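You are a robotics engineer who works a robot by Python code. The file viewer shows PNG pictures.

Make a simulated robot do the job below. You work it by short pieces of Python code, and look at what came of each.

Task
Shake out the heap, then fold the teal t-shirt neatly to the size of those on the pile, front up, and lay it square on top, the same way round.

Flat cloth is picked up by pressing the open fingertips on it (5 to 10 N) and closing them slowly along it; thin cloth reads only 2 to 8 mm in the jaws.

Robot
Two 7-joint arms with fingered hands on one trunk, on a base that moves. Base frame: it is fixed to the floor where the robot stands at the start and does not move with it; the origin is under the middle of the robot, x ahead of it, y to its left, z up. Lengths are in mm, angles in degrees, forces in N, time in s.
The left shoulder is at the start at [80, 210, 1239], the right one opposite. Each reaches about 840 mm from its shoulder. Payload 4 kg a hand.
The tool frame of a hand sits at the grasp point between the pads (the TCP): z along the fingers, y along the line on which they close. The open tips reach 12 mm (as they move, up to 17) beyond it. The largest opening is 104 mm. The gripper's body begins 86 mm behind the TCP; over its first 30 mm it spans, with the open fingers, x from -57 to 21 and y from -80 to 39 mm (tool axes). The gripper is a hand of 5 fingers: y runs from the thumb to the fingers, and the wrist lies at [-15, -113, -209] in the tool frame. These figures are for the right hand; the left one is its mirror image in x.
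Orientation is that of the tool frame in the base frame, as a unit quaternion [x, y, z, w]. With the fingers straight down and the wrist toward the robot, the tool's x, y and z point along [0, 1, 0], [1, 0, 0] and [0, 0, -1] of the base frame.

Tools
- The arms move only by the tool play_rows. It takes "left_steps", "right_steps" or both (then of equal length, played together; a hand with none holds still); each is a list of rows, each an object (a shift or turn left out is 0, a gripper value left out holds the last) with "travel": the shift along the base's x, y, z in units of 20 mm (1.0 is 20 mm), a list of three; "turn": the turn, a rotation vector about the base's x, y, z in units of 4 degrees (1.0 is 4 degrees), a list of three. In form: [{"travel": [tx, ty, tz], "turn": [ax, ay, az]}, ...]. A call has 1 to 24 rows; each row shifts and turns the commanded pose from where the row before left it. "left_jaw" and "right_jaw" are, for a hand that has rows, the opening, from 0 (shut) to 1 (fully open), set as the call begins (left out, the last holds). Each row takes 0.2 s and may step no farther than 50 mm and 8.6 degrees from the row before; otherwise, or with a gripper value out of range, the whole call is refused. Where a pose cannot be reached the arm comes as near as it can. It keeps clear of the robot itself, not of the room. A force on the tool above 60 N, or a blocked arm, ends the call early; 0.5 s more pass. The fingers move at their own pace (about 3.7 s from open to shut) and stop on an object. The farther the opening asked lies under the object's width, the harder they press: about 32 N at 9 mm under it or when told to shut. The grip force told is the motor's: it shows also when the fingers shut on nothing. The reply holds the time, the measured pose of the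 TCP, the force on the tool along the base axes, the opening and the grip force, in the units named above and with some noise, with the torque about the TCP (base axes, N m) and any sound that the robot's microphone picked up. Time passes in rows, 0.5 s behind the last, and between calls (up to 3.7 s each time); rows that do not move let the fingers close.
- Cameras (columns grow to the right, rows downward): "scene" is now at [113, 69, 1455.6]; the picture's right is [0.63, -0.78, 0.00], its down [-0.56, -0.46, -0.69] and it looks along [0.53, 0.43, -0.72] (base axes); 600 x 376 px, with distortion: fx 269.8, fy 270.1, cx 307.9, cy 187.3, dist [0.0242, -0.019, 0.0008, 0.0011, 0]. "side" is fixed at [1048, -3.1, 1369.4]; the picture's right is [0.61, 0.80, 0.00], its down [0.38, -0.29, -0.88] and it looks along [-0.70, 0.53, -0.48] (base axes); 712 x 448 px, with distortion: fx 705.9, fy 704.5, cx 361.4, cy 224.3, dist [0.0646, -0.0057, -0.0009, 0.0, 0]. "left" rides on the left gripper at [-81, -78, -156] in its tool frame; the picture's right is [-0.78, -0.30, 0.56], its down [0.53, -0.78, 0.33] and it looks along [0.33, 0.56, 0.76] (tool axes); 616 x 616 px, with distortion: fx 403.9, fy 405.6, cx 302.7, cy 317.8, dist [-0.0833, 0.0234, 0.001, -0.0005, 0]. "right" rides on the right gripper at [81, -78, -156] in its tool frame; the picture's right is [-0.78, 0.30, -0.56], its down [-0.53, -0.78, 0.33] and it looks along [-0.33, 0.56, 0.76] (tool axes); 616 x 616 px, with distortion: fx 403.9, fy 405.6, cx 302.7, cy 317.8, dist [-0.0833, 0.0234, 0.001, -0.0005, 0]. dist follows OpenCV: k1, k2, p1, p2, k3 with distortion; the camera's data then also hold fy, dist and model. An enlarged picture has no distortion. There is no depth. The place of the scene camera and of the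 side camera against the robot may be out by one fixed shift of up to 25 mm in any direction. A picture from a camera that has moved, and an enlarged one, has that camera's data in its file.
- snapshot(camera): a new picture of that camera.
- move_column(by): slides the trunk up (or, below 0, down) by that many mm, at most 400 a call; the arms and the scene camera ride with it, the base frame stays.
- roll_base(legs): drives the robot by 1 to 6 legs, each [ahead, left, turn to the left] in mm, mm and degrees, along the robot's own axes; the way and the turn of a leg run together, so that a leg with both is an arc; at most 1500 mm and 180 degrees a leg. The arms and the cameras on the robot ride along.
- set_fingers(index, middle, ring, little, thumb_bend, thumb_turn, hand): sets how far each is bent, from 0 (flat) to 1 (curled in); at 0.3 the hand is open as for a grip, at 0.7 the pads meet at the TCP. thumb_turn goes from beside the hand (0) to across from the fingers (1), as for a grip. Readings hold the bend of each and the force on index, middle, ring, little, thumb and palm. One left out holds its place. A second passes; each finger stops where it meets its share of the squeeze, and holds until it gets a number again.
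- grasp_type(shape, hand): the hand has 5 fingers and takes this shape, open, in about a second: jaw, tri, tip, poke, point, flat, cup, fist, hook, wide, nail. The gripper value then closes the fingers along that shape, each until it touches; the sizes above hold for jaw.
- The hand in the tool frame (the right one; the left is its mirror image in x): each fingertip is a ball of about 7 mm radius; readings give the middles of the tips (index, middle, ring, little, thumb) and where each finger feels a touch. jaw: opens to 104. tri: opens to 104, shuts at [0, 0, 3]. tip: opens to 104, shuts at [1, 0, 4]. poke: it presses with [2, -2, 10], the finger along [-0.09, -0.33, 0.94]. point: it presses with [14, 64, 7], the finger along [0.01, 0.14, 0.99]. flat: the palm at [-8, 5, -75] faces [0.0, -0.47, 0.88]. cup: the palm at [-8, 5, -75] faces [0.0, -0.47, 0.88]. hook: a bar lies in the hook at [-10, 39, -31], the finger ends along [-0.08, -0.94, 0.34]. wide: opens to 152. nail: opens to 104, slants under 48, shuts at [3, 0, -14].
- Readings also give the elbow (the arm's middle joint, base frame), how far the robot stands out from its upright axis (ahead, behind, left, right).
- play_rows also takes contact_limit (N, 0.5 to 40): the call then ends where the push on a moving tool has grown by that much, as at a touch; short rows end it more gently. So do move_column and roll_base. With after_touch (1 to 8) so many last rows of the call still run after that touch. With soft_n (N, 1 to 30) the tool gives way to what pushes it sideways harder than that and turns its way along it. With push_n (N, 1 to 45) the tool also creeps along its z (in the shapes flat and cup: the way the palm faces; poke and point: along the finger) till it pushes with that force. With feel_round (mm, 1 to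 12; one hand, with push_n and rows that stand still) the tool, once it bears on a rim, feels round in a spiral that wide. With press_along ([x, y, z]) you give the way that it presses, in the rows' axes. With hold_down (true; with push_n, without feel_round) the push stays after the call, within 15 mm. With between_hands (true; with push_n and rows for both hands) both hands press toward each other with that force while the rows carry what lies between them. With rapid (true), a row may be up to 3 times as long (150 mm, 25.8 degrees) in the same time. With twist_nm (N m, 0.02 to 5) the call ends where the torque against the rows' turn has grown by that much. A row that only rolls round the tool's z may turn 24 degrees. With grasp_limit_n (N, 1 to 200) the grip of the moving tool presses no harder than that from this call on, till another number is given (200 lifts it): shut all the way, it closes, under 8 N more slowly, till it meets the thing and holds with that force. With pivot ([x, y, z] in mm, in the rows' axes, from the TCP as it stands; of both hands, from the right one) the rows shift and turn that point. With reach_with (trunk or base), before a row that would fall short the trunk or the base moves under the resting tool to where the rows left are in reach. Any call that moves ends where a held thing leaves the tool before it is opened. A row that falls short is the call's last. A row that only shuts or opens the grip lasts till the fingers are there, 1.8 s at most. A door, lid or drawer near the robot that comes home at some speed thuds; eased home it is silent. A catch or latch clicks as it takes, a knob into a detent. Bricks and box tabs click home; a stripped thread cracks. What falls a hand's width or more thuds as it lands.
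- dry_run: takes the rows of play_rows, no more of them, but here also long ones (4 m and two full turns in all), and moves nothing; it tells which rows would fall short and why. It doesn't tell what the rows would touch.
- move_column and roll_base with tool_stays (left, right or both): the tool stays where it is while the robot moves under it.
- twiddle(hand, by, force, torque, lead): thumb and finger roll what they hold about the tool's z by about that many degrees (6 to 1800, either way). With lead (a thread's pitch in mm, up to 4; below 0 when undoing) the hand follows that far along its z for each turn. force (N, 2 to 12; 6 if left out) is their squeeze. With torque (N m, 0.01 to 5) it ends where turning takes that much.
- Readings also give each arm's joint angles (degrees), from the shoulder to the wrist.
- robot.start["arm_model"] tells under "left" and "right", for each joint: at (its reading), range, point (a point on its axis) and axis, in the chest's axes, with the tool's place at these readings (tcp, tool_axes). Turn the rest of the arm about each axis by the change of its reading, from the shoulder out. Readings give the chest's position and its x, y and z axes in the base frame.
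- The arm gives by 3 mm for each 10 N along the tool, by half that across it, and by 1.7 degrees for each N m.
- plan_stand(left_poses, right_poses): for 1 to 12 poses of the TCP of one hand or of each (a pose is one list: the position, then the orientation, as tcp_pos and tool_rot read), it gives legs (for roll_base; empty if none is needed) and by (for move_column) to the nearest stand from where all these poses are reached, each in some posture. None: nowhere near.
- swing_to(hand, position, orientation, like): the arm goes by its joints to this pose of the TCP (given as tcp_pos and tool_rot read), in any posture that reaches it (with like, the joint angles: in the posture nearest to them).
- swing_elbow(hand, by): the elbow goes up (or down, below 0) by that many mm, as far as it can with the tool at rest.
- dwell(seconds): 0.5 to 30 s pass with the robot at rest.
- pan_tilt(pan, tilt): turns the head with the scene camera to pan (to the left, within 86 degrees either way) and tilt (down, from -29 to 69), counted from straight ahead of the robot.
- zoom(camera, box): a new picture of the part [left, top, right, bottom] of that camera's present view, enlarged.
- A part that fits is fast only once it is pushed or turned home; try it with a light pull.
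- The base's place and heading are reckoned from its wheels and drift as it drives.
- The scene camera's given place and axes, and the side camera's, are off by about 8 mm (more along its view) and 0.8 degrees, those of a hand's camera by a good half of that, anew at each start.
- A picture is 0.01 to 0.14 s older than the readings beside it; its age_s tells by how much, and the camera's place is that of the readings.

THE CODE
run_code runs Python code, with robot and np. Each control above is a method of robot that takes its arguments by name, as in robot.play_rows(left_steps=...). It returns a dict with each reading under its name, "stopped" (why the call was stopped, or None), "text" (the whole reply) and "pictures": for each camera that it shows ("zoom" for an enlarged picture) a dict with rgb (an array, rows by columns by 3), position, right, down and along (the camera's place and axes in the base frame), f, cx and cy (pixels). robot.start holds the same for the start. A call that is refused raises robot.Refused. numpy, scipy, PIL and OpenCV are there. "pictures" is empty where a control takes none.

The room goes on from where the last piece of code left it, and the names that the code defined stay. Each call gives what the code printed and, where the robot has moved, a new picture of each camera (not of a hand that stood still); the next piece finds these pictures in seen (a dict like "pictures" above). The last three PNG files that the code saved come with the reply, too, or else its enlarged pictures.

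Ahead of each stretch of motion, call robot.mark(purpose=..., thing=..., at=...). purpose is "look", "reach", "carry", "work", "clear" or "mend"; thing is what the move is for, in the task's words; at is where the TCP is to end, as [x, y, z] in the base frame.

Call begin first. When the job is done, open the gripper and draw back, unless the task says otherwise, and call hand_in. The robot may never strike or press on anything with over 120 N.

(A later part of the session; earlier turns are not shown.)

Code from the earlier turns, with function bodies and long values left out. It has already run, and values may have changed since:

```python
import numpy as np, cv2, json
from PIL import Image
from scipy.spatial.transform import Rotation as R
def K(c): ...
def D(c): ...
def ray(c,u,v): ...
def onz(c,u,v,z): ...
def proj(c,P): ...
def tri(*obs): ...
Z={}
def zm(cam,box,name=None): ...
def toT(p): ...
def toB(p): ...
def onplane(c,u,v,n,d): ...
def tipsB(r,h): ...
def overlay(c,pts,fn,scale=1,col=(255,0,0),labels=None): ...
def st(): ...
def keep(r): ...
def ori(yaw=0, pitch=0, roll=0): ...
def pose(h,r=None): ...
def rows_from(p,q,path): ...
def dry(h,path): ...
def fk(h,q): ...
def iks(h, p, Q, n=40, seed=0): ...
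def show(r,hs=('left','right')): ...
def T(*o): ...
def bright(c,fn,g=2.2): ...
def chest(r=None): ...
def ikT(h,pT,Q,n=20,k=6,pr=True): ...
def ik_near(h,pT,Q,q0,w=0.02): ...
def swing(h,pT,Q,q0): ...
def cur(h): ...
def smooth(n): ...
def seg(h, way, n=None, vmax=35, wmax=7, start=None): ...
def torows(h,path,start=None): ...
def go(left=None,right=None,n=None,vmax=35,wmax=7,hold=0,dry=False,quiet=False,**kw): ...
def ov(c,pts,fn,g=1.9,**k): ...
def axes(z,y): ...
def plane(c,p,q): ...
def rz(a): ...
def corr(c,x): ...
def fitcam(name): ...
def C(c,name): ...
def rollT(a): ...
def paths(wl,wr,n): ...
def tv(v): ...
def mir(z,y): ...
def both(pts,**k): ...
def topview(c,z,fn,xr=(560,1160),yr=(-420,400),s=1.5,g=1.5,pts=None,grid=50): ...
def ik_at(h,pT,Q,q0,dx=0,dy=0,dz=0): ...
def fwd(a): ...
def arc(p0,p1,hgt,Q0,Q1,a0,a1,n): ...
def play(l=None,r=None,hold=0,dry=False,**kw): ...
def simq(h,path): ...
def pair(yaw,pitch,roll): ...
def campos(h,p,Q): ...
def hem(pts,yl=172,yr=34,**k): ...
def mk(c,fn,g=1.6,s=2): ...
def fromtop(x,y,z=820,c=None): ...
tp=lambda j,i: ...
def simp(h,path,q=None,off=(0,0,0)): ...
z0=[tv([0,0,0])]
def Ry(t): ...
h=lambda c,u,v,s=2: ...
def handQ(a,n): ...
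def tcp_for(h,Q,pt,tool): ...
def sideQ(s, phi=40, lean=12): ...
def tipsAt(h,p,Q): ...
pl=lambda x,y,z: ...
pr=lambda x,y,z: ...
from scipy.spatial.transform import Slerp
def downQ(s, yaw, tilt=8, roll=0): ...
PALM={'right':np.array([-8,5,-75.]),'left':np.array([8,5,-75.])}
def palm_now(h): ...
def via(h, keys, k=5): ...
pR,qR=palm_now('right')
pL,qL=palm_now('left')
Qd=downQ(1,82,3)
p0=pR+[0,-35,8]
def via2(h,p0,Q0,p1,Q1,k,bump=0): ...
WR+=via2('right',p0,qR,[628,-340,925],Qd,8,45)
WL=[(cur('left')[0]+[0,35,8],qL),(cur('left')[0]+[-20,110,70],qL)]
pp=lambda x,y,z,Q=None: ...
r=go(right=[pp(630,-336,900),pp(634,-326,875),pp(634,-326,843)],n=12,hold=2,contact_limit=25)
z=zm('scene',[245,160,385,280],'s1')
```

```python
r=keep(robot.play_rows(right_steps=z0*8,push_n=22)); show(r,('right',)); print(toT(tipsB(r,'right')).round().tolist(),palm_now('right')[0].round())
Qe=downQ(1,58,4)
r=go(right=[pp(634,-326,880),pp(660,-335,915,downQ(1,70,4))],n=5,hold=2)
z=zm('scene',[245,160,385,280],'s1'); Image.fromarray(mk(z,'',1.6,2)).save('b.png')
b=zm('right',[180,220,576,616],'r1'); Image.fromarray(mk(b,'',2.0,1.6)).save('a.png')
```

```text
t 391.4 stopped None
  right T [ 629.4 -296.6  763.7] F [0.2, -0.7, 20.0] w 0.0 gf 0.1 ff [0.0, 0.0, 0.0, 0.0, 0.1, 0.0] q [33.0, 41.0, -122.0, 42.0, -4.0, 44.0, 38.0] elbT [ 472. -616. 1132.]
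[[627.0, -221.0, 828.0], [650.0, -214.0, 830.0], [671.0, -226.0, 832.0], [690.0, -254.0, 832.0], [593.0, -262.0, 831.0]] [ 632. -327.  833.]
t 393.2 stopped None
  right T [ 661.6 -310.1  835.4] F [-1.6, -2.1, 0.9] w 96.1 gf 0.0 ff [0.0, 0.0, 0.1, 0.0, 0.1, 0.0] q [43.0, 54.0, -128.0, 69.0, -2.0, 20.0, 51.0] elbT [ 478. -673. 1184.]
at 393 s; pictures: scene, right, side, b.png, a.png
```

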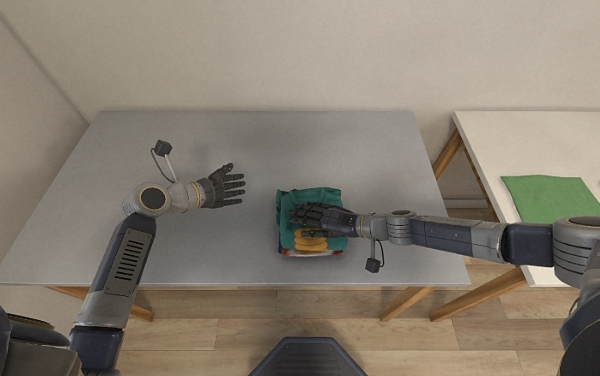

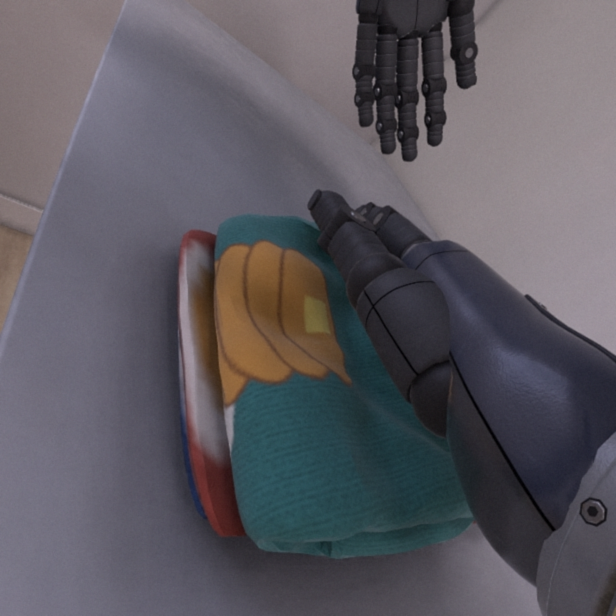

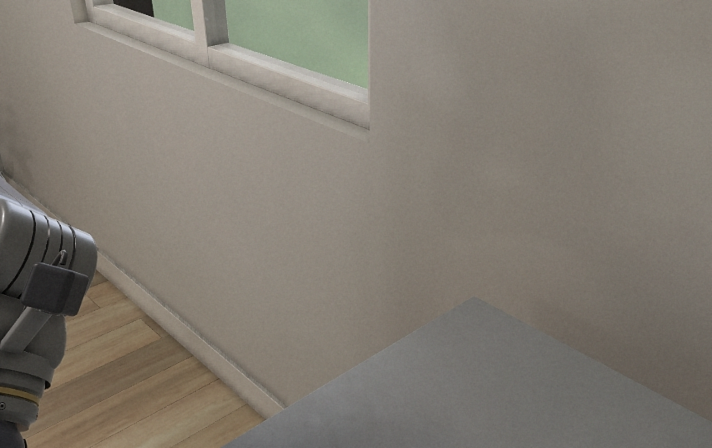

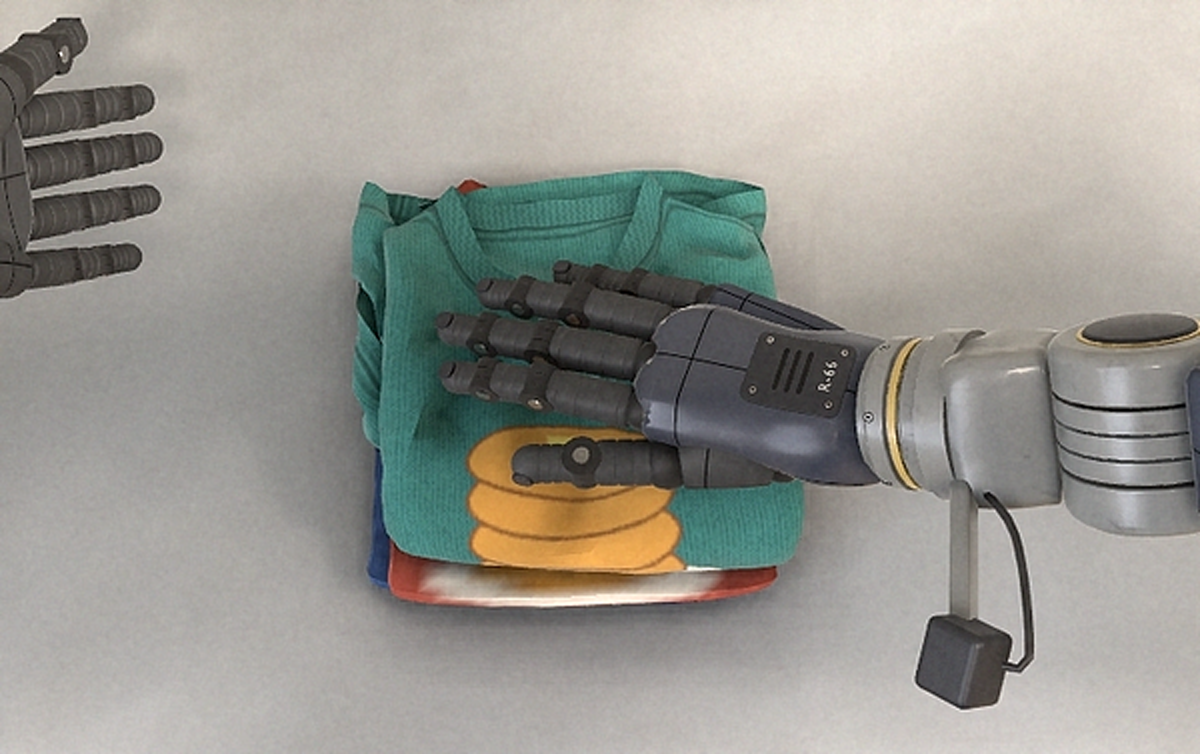

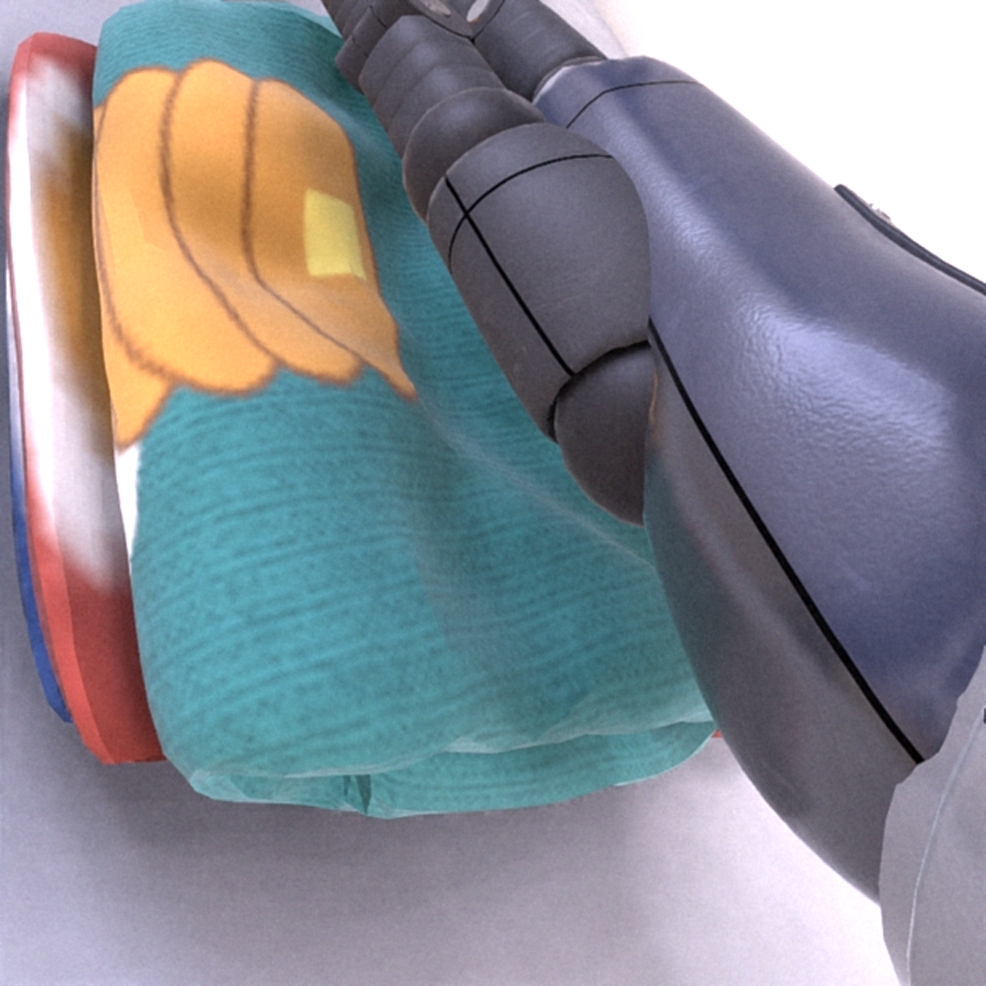

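```python
s1=C(Z['s1'],'scene'); b=Z['r1']
print('print low R',T((b,165/1.6,378/1.6),(s1,674/2,556/2)))
print('print 2 R',T((b,277/1.6,366/1.6),(s1,670/2,510/2)))
print('print low L',T((b,183/1.6,72/1.6),(s1,473/2,526/2)))
print('print L2',T((b,256/1.6,82/1.6),(s1,478/2,482/2)))
print('red near R',T((b,105/1.6,762/1.6),(s1,776/2,580/2)))
print('teal near R',T((b,200/1.6,790/1.6),(s1,795/2,560/2)))
topview(s1,845,'c.png',xr=(560,900),yr=(-430,-140),s=3,g=1.5,grid=25)
cl=robot.snapshot(camera='left')['pictures']['left']; a=zm('left',[130,270,400,560],'l1'); Image.fromarray(mk(a,'',2.2,1.6)).save('a.png')
```

```text
print low R ([617.4, -323.9, 854.9], [1.7, 1.7])
print 2 R ([635.0, -322.1, 861.9], [2.0, 2.0])
print low L ([632.1, -239.2, 854.6], [0.0, 0.0])
print L2 ([648.2, -240.6, 861.3], [1.0, 1.0])
red near R ([618.3, -369.9, 827.8], [1.4, 1.4])
teal near R ([623.0, -377.1, 841.1], [0.6, 0.6])
at 393 s; pictures: c.png, a.png
```

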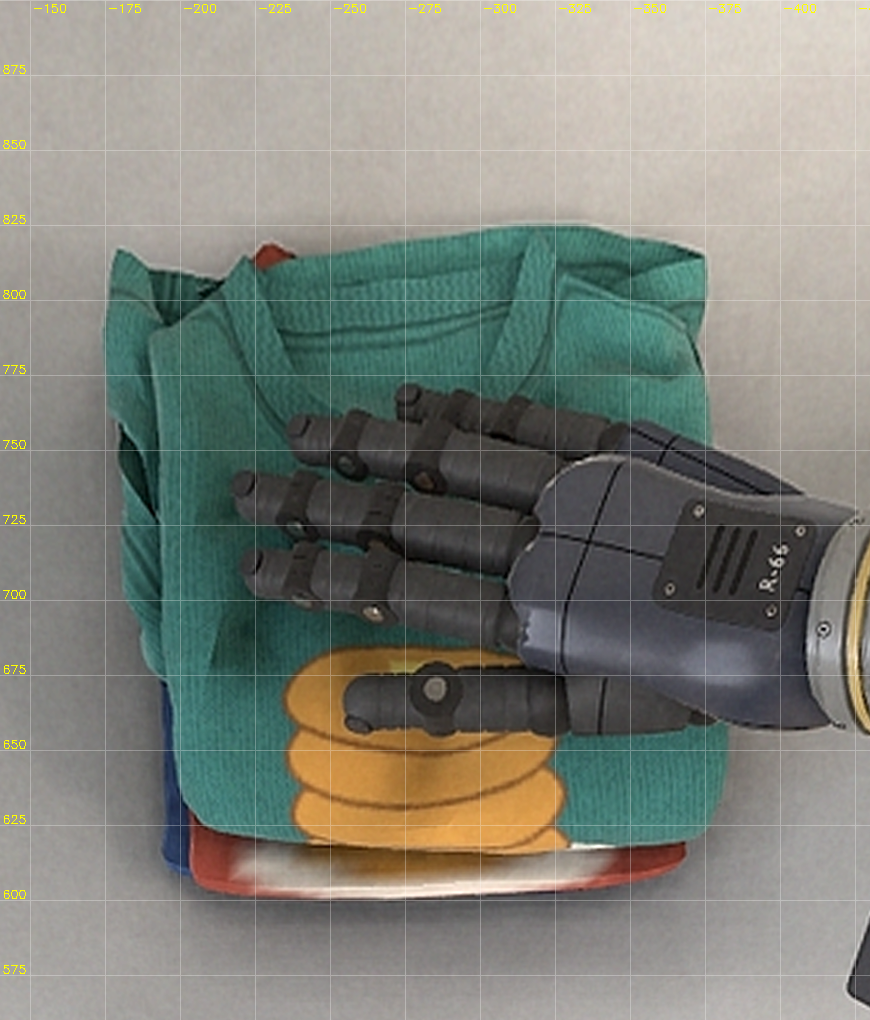

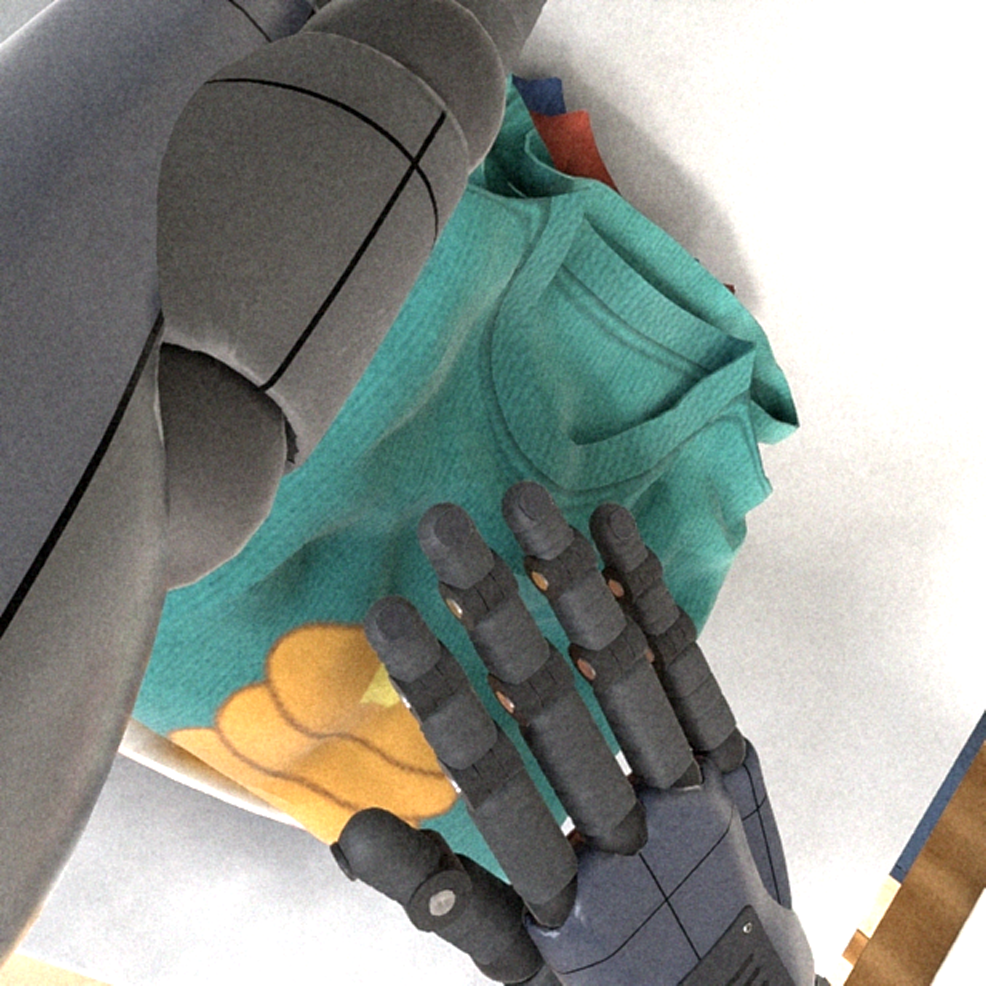

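```python
Qe=downQ(1,62,5)
P=pp(735,-328,840,Qe); print(tipsAt('right',*P),campos('right',*P).round())
simp('right',[pp(735,-328,900,Qe),P,pp(735,-328,828,Qe)])
SL=sideQ(-1,38,14)
print(tipsAt('left',*pl(772,-200,834)))
LA=[pl(770,-135,860),pl(772,-158,835)]
simp('left',LA+[pl(772,-200,834)])
go(left=LA+[pl(772,-200,834)],right=[pp(735,-335,905,Qe),P,pp(735,-328,828,Qe)],n=14,dry=True)
```

```text
[[767.0, -229.0, 825.0], [791.0, -228.0, 829.0], [807.0, -247.0, 828.0], [814.0, -280.0, 833.0], [719.0, -253.0, 835.0]] [ 606. -382.  882.]
   right [ 740. -302.  829.] [33.0, 51.0, -117.0, 54.0, 1.0, 21.0, 52.0] 0.0 [ 500. -637. 1168.]
   right [ 740. -302.  769.] [23.0, 43.0, -110.0, 35.0, 3.0, 31.0, 46.0] 0.1 [ 493. -592. 1134.]
   right [ 740. -302.  757.] [20.0, 41.0, -108.0, 30.0, 4.0, 33.0, 45.0] 0.0 [ 493. -579. 1128.]
[[805.0, -196.0, 863.0], [796.0, -196.0, 840.0], [772.0, -200.0, 834.0], [739.0, -196.0, 840.0], [802.0, -177.0, 914.0]]
   left [ 750. -180.  953.] [74.0, 21.0, -84.0, 83.0, 63.0, -47.0, 75.0] 0.0 [ 320.   33. 1069.]
   left [ 752. -203.  928.] [69.0, 19.0, -84.0, 78.0, 63.0, -42.0, 74.0] 0.0 [ 326.   25. 1067.]
   left [ 752. -245.  927.] [61.0, 18.0, -82.0, 79.0, 57.0, -38.0, 82.0] 0.0 [ 335.   16. 1064.]
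['every row is in reach']
at 393 s; pictures: scene, side
```

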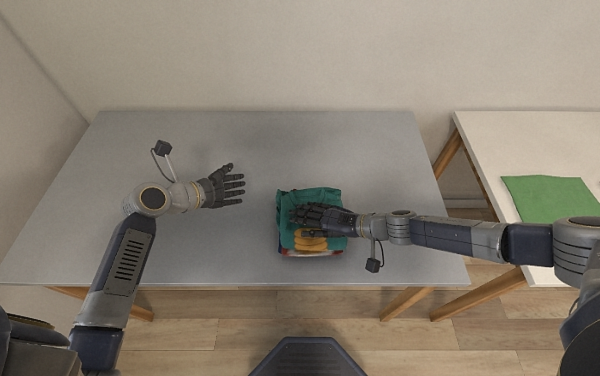

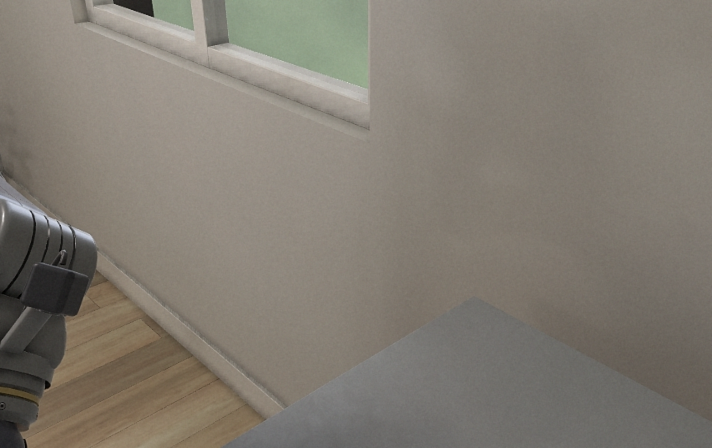

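```python
Qe=downQ(1,62,3)
robot.mark(purpose='work',thing='teal t-shirt (tuck the left edge, pat flat)',at=toB(pl(772,-201,836)[0]).tolist())
r=go(left=[pl(770,-135,865),pl(772,-158,837)],right=[pp(735,-328,905,Qe)],n=6)
r=go(left=[pl(772,-201,836)],n=6,hold=1)
print(toT(tipsB(r,'left')).round().tolist())
z=zm('scene',[245,160,385,280],'s1'); Image.fromarray(mk(z,'',1.6,2)).save('b.png')
a=zm('right',[150,120,500,470],'r1'); Image.fromarray(mk(a,'',2.2,1.6)).save('a.png')
```

```text
t 395.0 stopped None
  left T [ 752.3 -202.9  930.1] F [-1.7, -1.5, -0.6] w 0.0 gf 0.0 ff [0.0, 0.1, 0.1, 0.1, 0.0, 0.0] q [70.0, 18.0, -83.0, 79.0, 62.0, -42.0, 74.0] elbT [ 322.   23. 1064.]
  right T [ 740.3 -299.7  834.7] F [-0.1, -1.2, 0.8] w 96.1 gf 0.0 ff [0.0, 0.0, 0.1, 0.0, 0.0, 0.0] q [34.0, 50.0, -116.0, 55.0, 1.0, 22.0, 51.0] elbT [ 492. -638. 1165.]
t 396.6 stopped None
  left T [ 751.9 -245.2  929. ] F [-1.9, 1.1, -2.6] w 0.0 gf 0.2 ff [0.1, 0.1, 0.0, 0.1, 0.0, 0.1] q [62.0, 17.0, -83.0, 79.0, 56.0, -38.0, 82.0] elbT [ 332.   15. 1063.]
[[805.0, -197.0, 865.0], [796.0, -197.0, 843.0], [773.0, -199.0, 836.0], [739.0, -196.0, 842.0], [801.0, -178.0, 916.0]]
at 397 s; pictures: scene, right, left, side, b.png, a.png
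```

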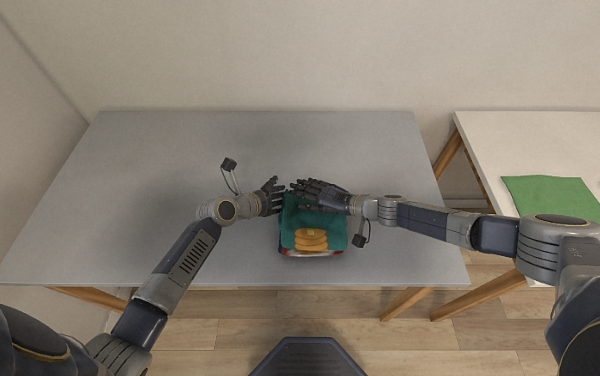

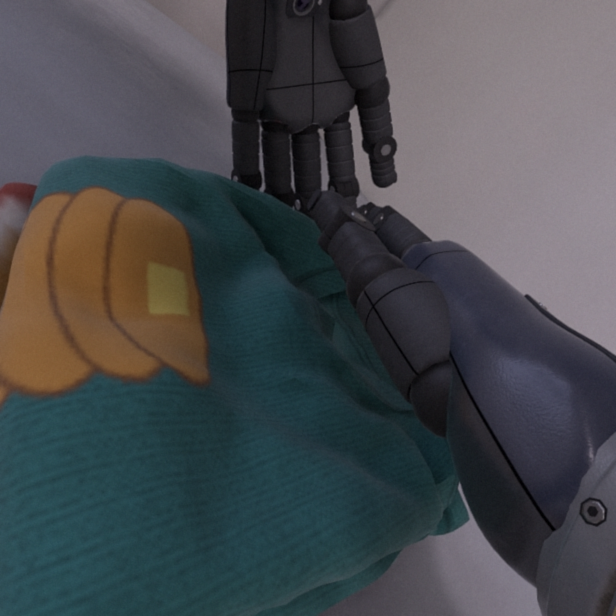

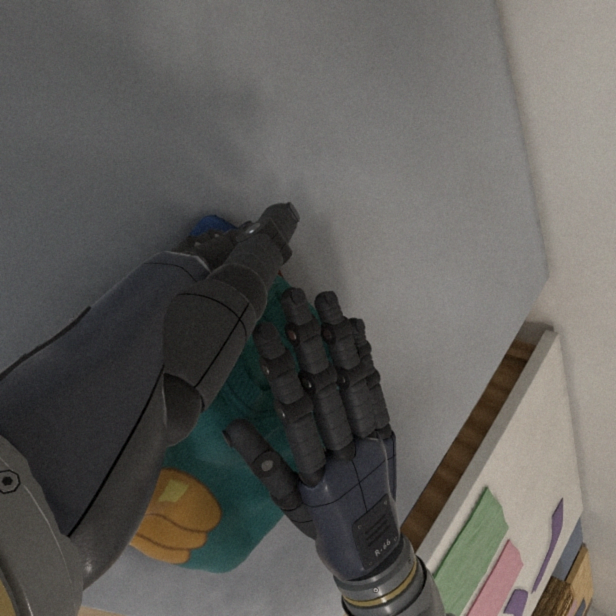

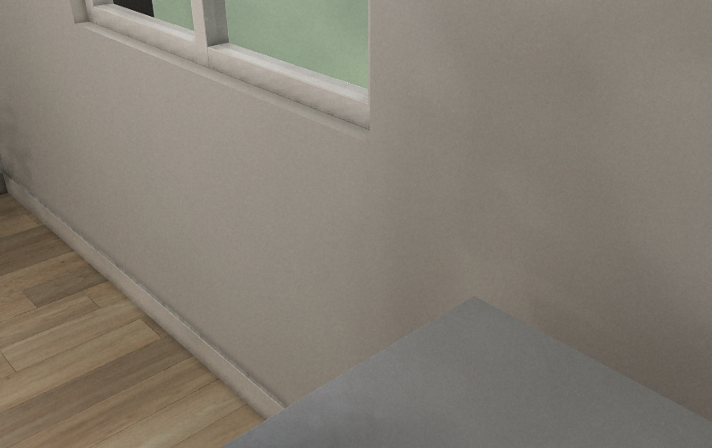

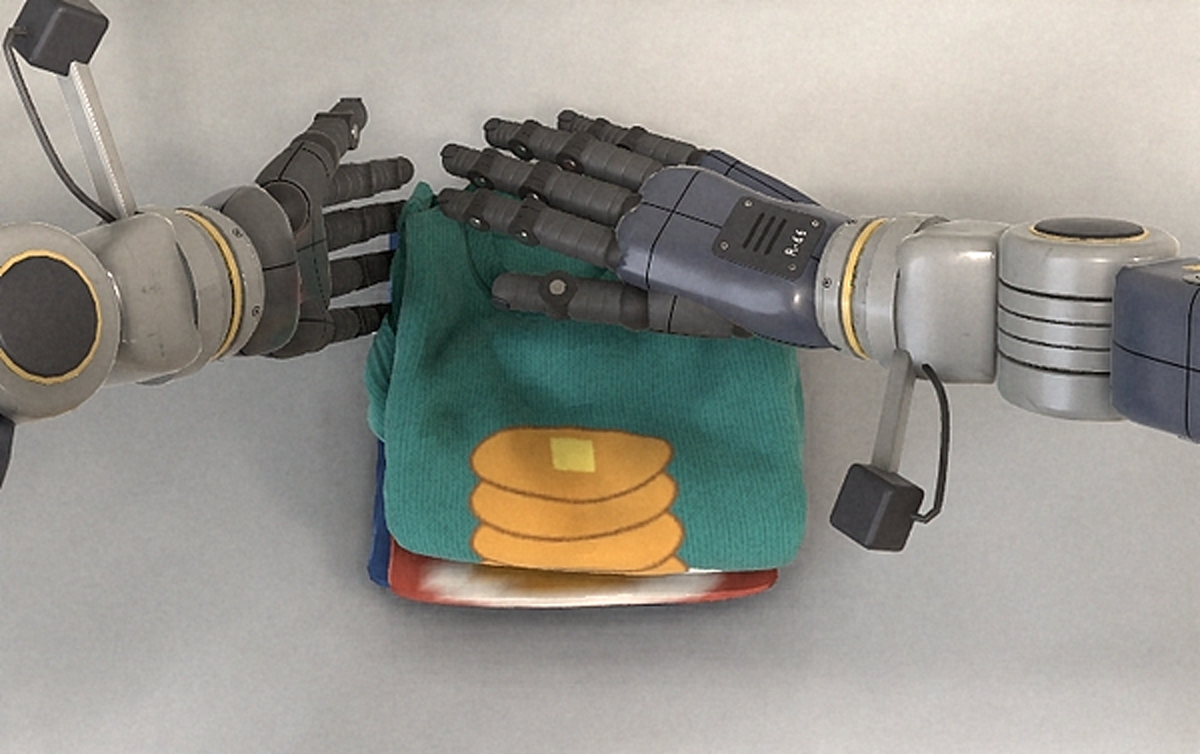

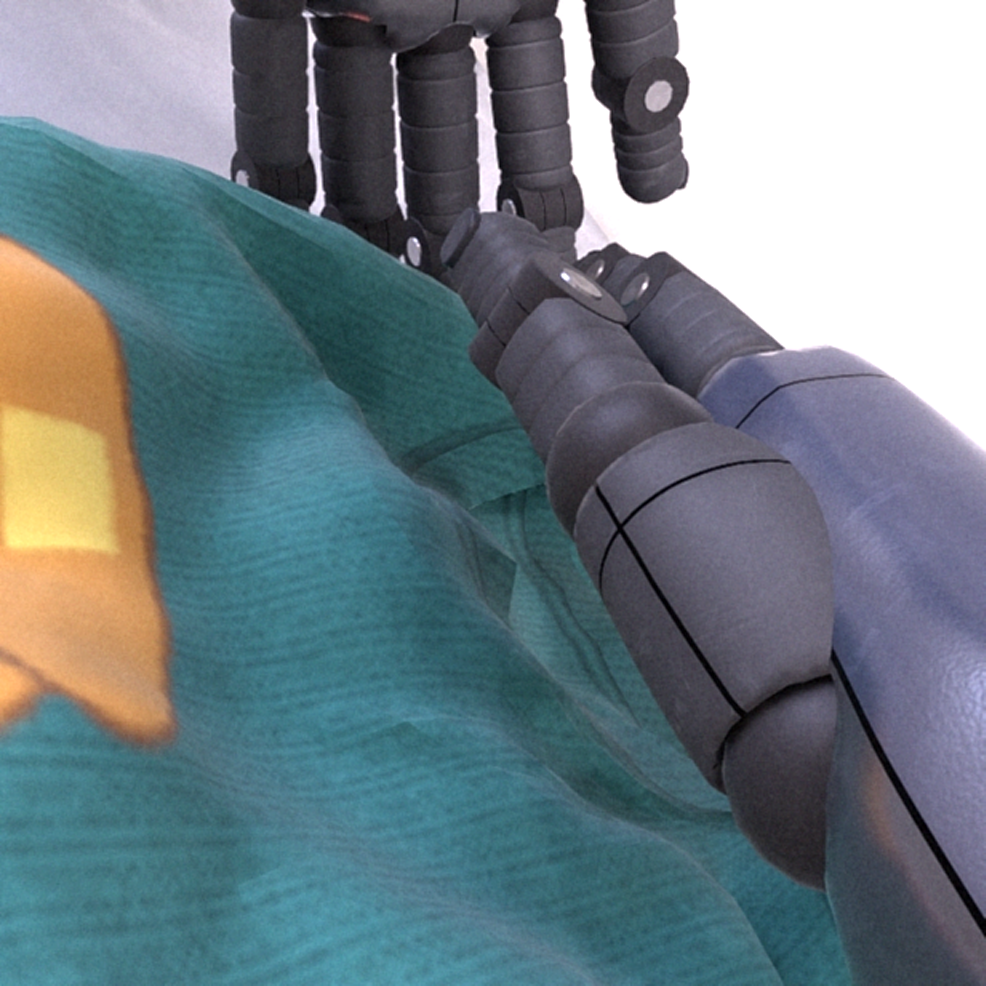

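```python
Qe=downQ(1,66,5)
robot.mark(purpose='work',thing='teal t-shirt (pat flat)',at=toB(pp(736,-326,838,Qe)[0]).tolist())
r=go(right=[pp(735,-326,870,Qe),pp(736,-326,842,Qe)],n=6)
r=keep(robot.play_rows(right_steps=z0*8,push_n=20)); show(r,('right',)); print(toT(tipsB(r,'right')).round().tolist(),palm_now('right')[0].round())
z=zm('scene',[245,160,385,280],'s1'); Image.fromarray(mk(z,'',1.6,2)).save('a.png')
robot.mark(purpose='clear',thing='teal t-shirt',at=toB([700,-110,1030]).tolist())
r=go(left=[pl(772,-160,839),pl(765,-120,880)],n=5)
Qr=downQ(1,55,25)
pL0,qL=cur('left')
r=go(left=[(pL0+[-15,30,25],qL),([690,-90,1040],sideQ(-1,45,20))],right=[pp(736,-326,880,Qe),pp(690,-430,965,downQ(1,60,15)),pp(640,-500,1010,Qr)],n=10,hold=2)
z=zm('scene',[255,170,370,275],'s1'); Image.fromarray(mk(z,'',1.6,2)).save('b.png')
topview(C(z,'scene'),845,'c.png',xr=(560,900),yr=(-430,-140),s=3,g=1.5,grid=25)
```

```text
t 398.4 stopped None
  right T [ 739.7 -299.9  774.6] F [0.5, -1.2, 10.6] w 0.0 gf 0.1 ff [0.1, 0.0, 0.1, 0.0, 0.0, 0.0] q [22.0, 44.0, -110.0, 32.0, 1.0, 36.0, 47.0] elbT [ 498. -587. 1138.]
t 400.8 stopped None
  right T [ 739.9 -299.1  767.3] F [1.7, -0.9, 19.4] w 0.0 gf 0.0 ff [0.1, 0.0, 0.0, 0.0, 0.0, 0.0] q [19.0, 42.0, -108.0, 27.0, 2.0, 39.0, 46.0] elbT [ 498. -575. 1133.]
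[[761.0, -224.0, 831.0], [787.0, -223.0, 830.0], [803.0, -241.0, 830.0], [812.0, -274.0, 831.0], [719.0, -253.0, 834.0]] [ 737. -327.  837.]
t 403.9 stopped None
  left T [ 745.8 -164.4  971.8] F [-0.7, -2.1, -3.0] w 0.0 gf 0.2 ff [0.1, 0.0, 0.1, 0.1, 0.1, 0.0] q [77.0, 22.0, -84.0, 87.0, 62.0, -51.0, 77.0] elbT [ 314.   40. 1070.]
t 407.6 stopped None
  left T [ 689.7  -90.4 1040.3] F [-0.1, -3.6, -2.5] w 0.0 gf 0.0 ff [0.0, 0.0, 0.0, 0.1, 0.0, 0.1] q [107.0, 36.0, -106.0, 100.0, 88.0, -48.0, 67.0] elbT [ 236.   98. 1111.]
  right T [ 631.4 -498.8  926.7] F [0.8, -0.6, 1.2] w 96.1 gf 0.1 ff [0.0, 0.0, 0.0, 0.0, 0.1, 0.1] q [58.0, 91.0, -144.0, 99.0, 2.0, 6.0, 70.0] elbT [ 458. -750. 1371.]
at 408 s; pictures: scene, right, left, side, a.png, b.png, c.png
```

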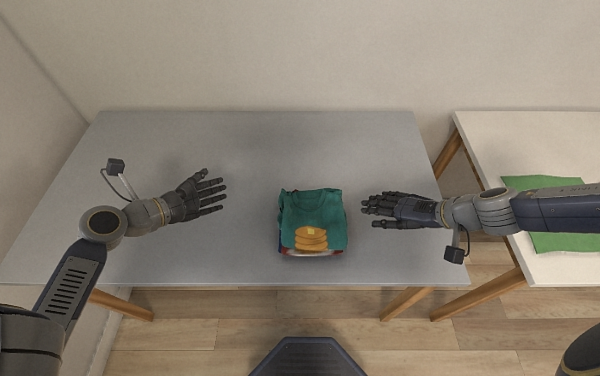

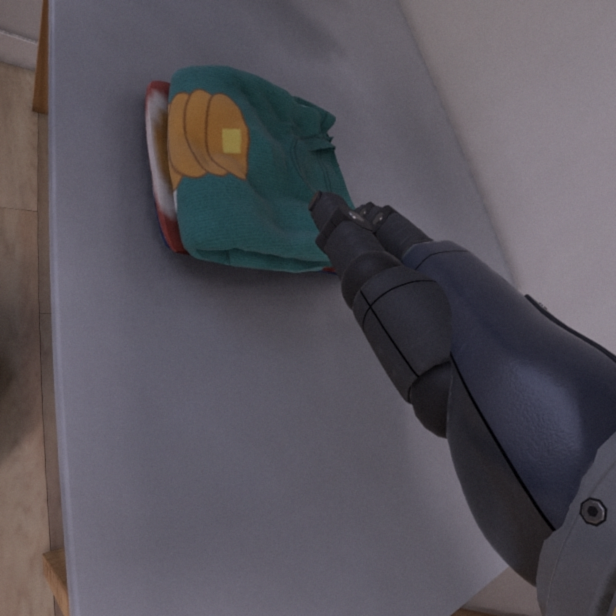

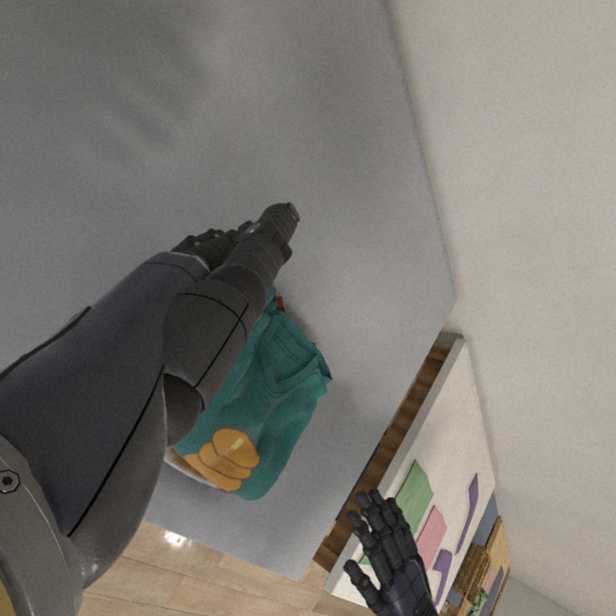

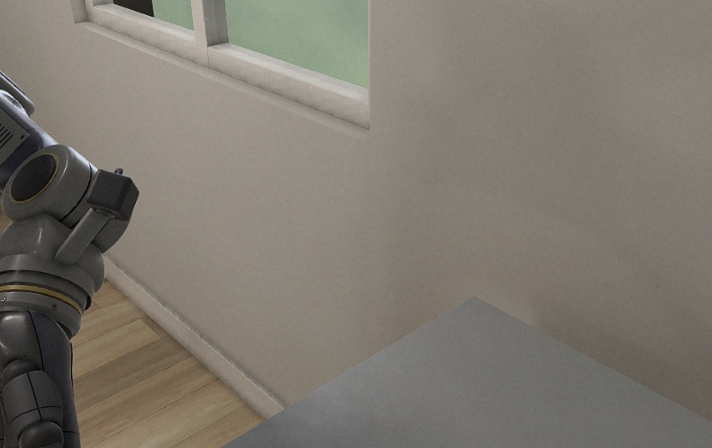

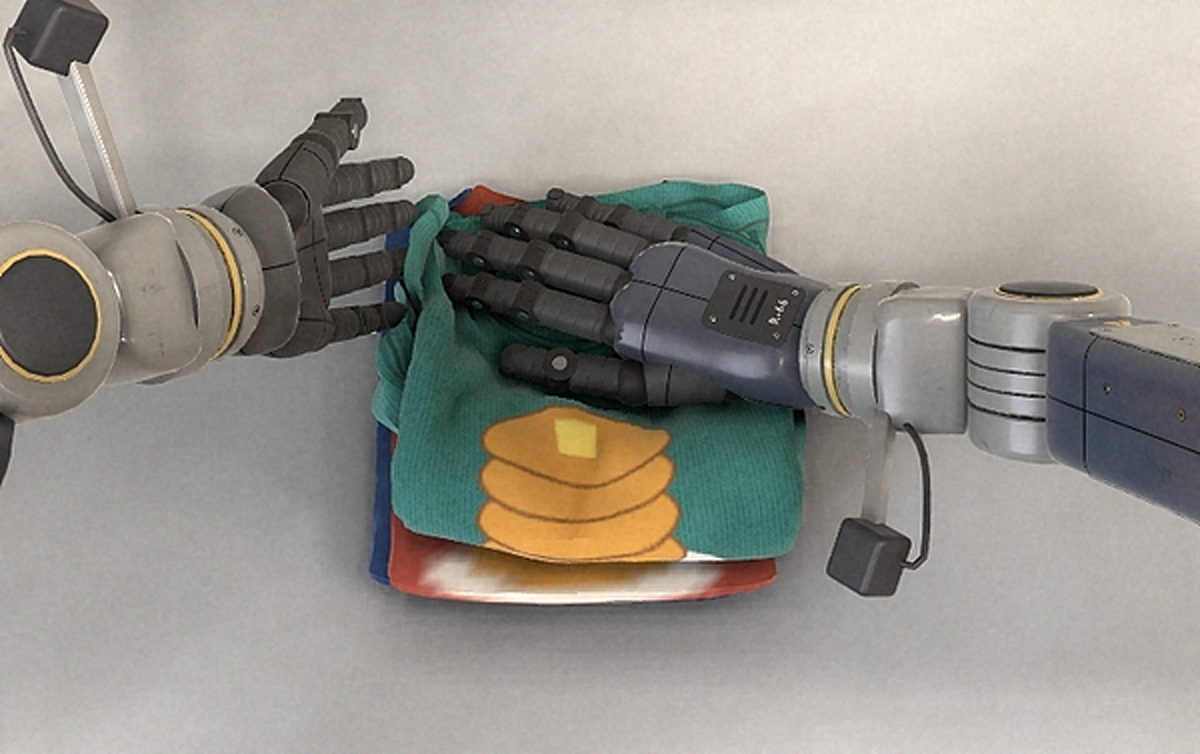

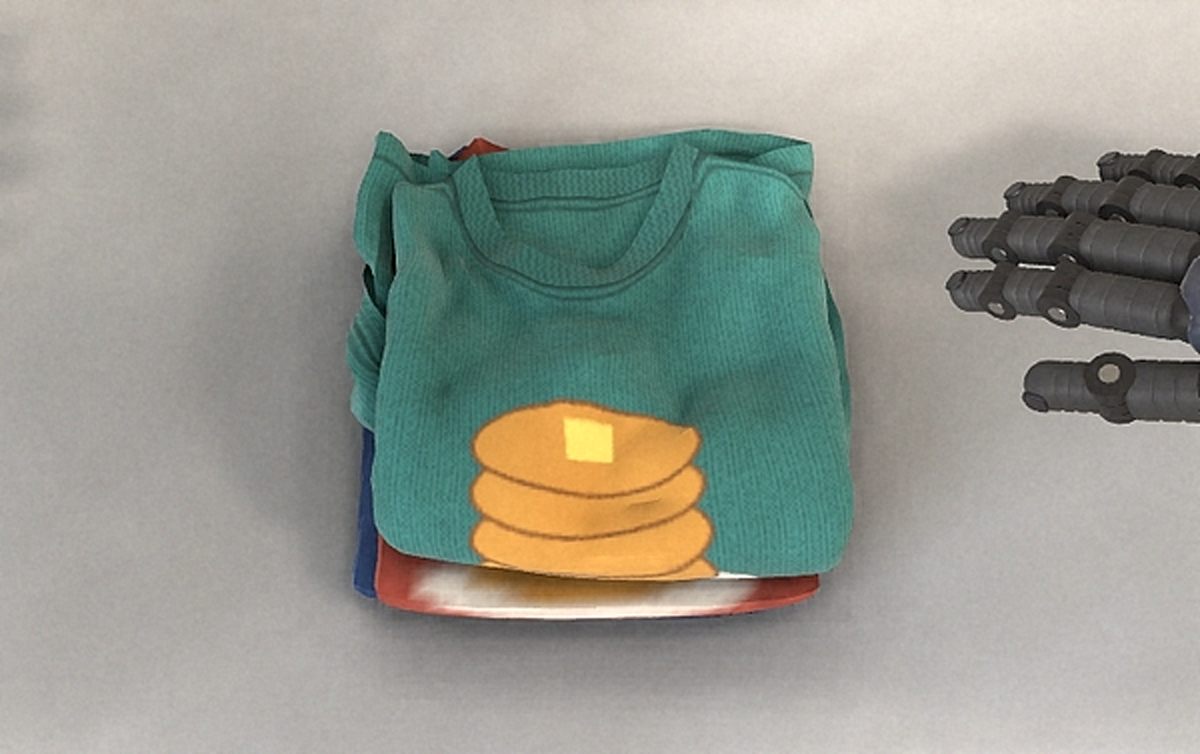

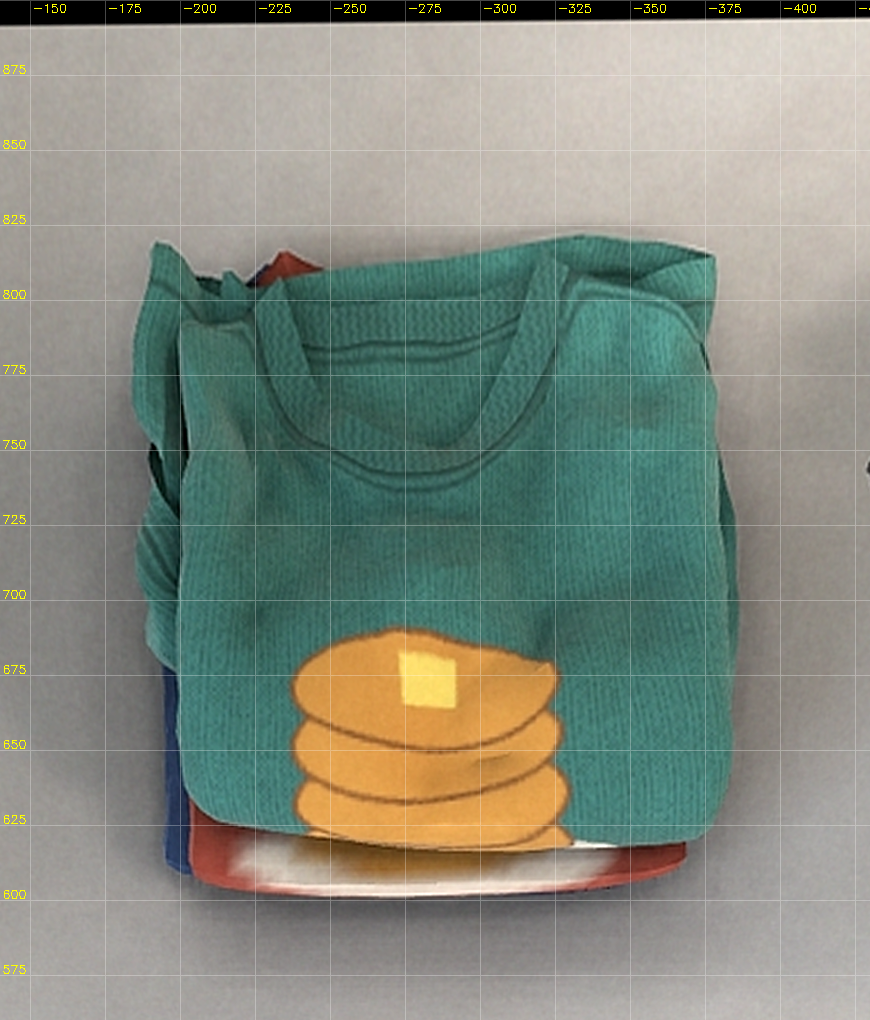

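```python
z=zm('scene',[262,175,362,268],'s1'); s1=C(z,'scene')
b=zm('right',[130,50,380,300],'r1'); a=zm('left',[140,270,380,510],'l1')
Image.fromarray(mk(z,'',1.6,2)).save('a.png')
Image.fromarray(np.hstack([mk(b,'',2.0,1.4),mk(a,'',2.0,1.4)])).save('b.png')
im=topview(s1,845,None,xr=(560,900),yr=(-430,-140),s=3,g=1.0).astype(int)
m=((im[...,1]>im[...,0]+18)&(im[...,1]>=im[...,2]-5)).astype(np.uint8)
m=cv2.morphologyEx(m,cv2.MORPH_OPEN,np.ones((3,3),np.uint8))
cs,_=cv2.findContours(m,cv2.RETR_EXTERNAL,cv2.CHAIN_APPROX_NONE); cn=max(cs,key=cv2.contourArea)
(cx,cy),(w,h_),ang=cv2.minAreaRect(cn); print('centre',900-cy/3,-140-cx/3,'size',w/3,h_/3,'angle',ang,'hull fill',cv2.contourArea(cv2.convexHull(cn))/(w*h_))
show(st())
```

```text
centre 718.8262125651041 -285.1285095214844 size 202.9404093424479 200.11405436197916 angle 88.77823638916016 hull fill 0.9403844317554807
t 407.6 stopped None
  left T [ 689.7  -90.4 1040.3] F [-0.1, -3.6, -2.5] w 0.0 gf 0.0 ff [0.0, 0.0, 0.0, 0.1, 0.0, 0.1] q [107.0, 36.0, -106.0, 100.0, 88.0, -48.0, 67.0] elbT [ 236.   98. 1111.]
  right T [ 631.4 -498.8  926.7] F [0.8, -0.6, 1.2] w 96.1 gf 0.1 ff [0.0, 0.0, 0.0, 0.0, 0.1, 0.1] q [58.0, 91.0, -144.0, 99.0, 2.0, 6.0, 70.0] elbT [ 458. -750. 1371.]
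at 408 s; pictures: a.png, b.png
```

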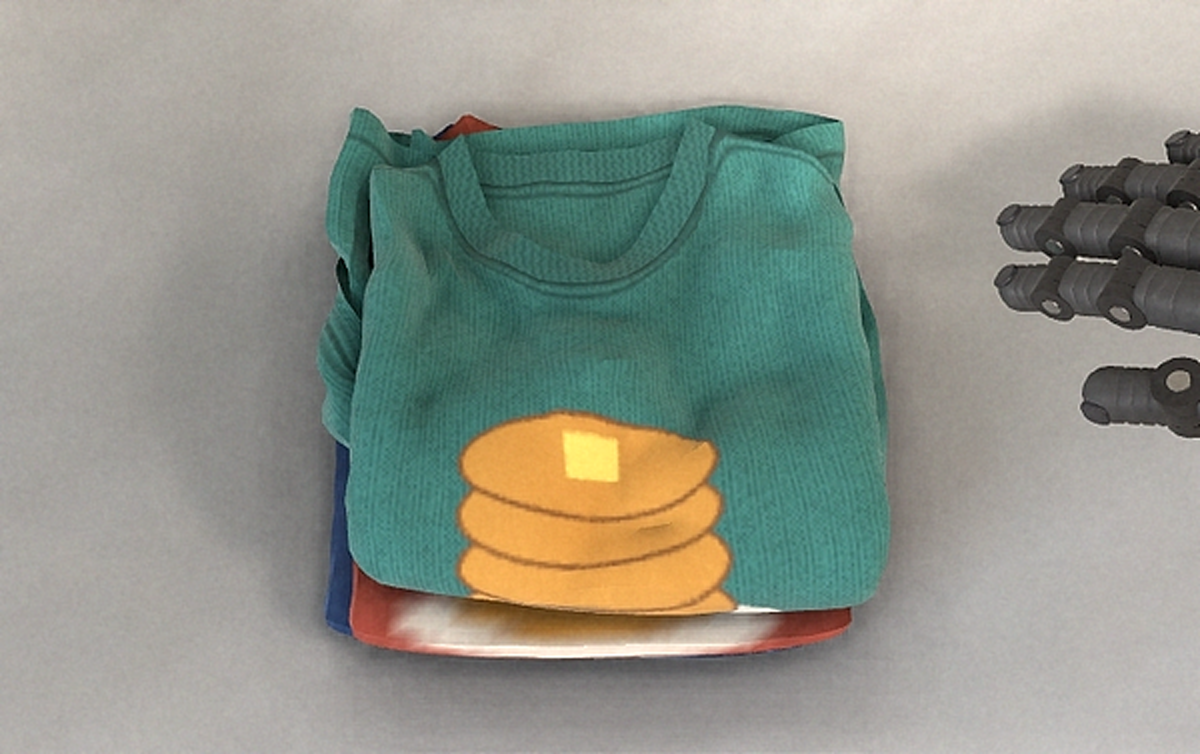

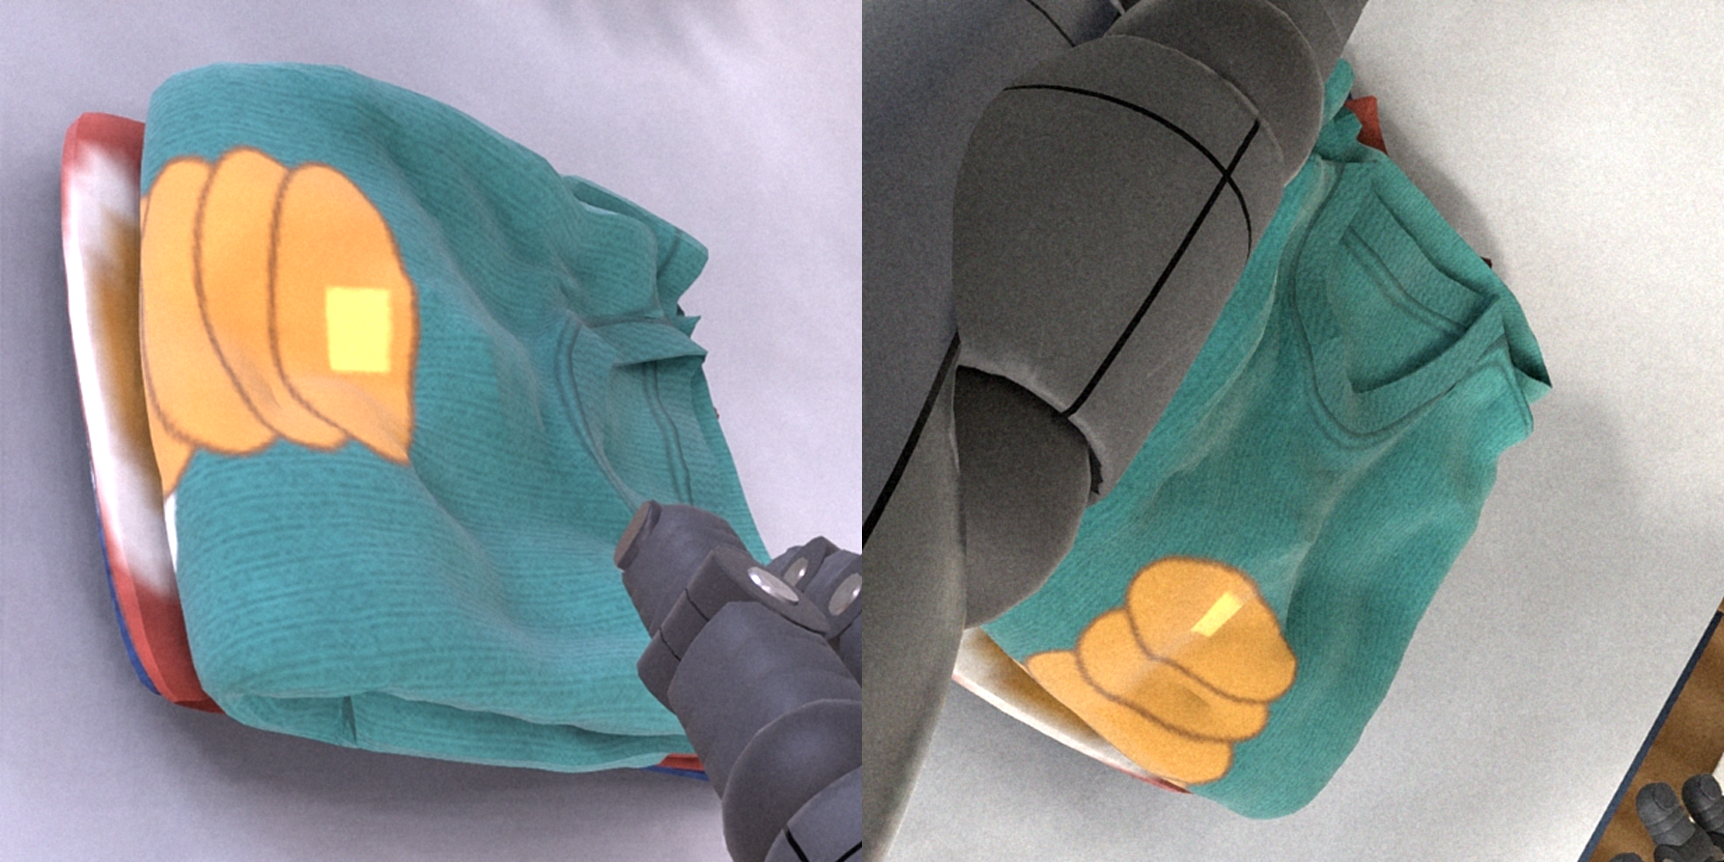

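```python
a=Z['l1']; b=Z['r1']
hb=lambda u,v:(b,u/1.4,v/1.4); ha=lambda u,v:(a,(u-862)/1.4,v/1.4); hs=lambda u,v:(s1,u/2,v/2)
print('butter',T(hb(357,330),hs(591,457)),T(hb(357,330),ha(1220,614)))
print('print top',T(hb(414,285),hs(565,412)))
print('print L',T(hb(293,168),hs(472,488)),T(hb(293,168),ha(1127,606)))
print('print low L',T(hb(214,164),hs(468,540)))
print('print R',T(hb(408,461),hs(711,443)))
print('L collar tip',T(hb(706,354),hs(463,134)))
print('L hem corner',T(hb(707,252),hs(357,108)))
print('R hem corner',T(ha(1551,386),hs(843,122)))
print('R collar tip',T(ha(1500,294),hs(687,117)))
print('neck',T(ha(1357,392),hs(600,262)))
print('red near L',T(hb(80,115),hs(355,636)),'red near R',T(hb(170,700),hs(850,630)))
print('red collar L',T(ha(1374,96),hs(467,114)))
```

```text
butter ([665.4, -282.6, 858.9], [0.8, 0.8]) ([664.6, -282.8, 858.9], [0.1, 0.1])
print top ([677.1, -273.7, 869.2], [0.6, 0.6])
print L ([651.9, -243.0, 864.1], [0.1, 0.1]) ([651.3, -243.1, 864.1], [0.5, 0.5])
print low L ([635.7, -241.9, 856.9], [0.8, 0.8])
print R ([668.9, -322.9, 863.6], [0.5, 0.5])
L collar tip ([805.7, -233.5, 845.7], [0.8, 0.8])
L hem corner ([814.1, -193.2, 850.9], [0.6, 0.6])
R hem corner ([808.4, -377.7, 849.3], [2.1, 2.1])
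R collar tip ([811.1, -318.7, 849.6], [1.2, 1.2])
neck ([746.5, -285.5, 850.4], [1.2, 1.2])
red near L ([615.7, -203.3, 825.5], [0.4, 0.4]) red near R ([619.3, -370.8, 824.9], [0.1, 0.1])
red collar L ([826.6, -233.6, 826.5], [2.1, 2.1])
at 408 s; pictures: none, as the robot has not moved
```

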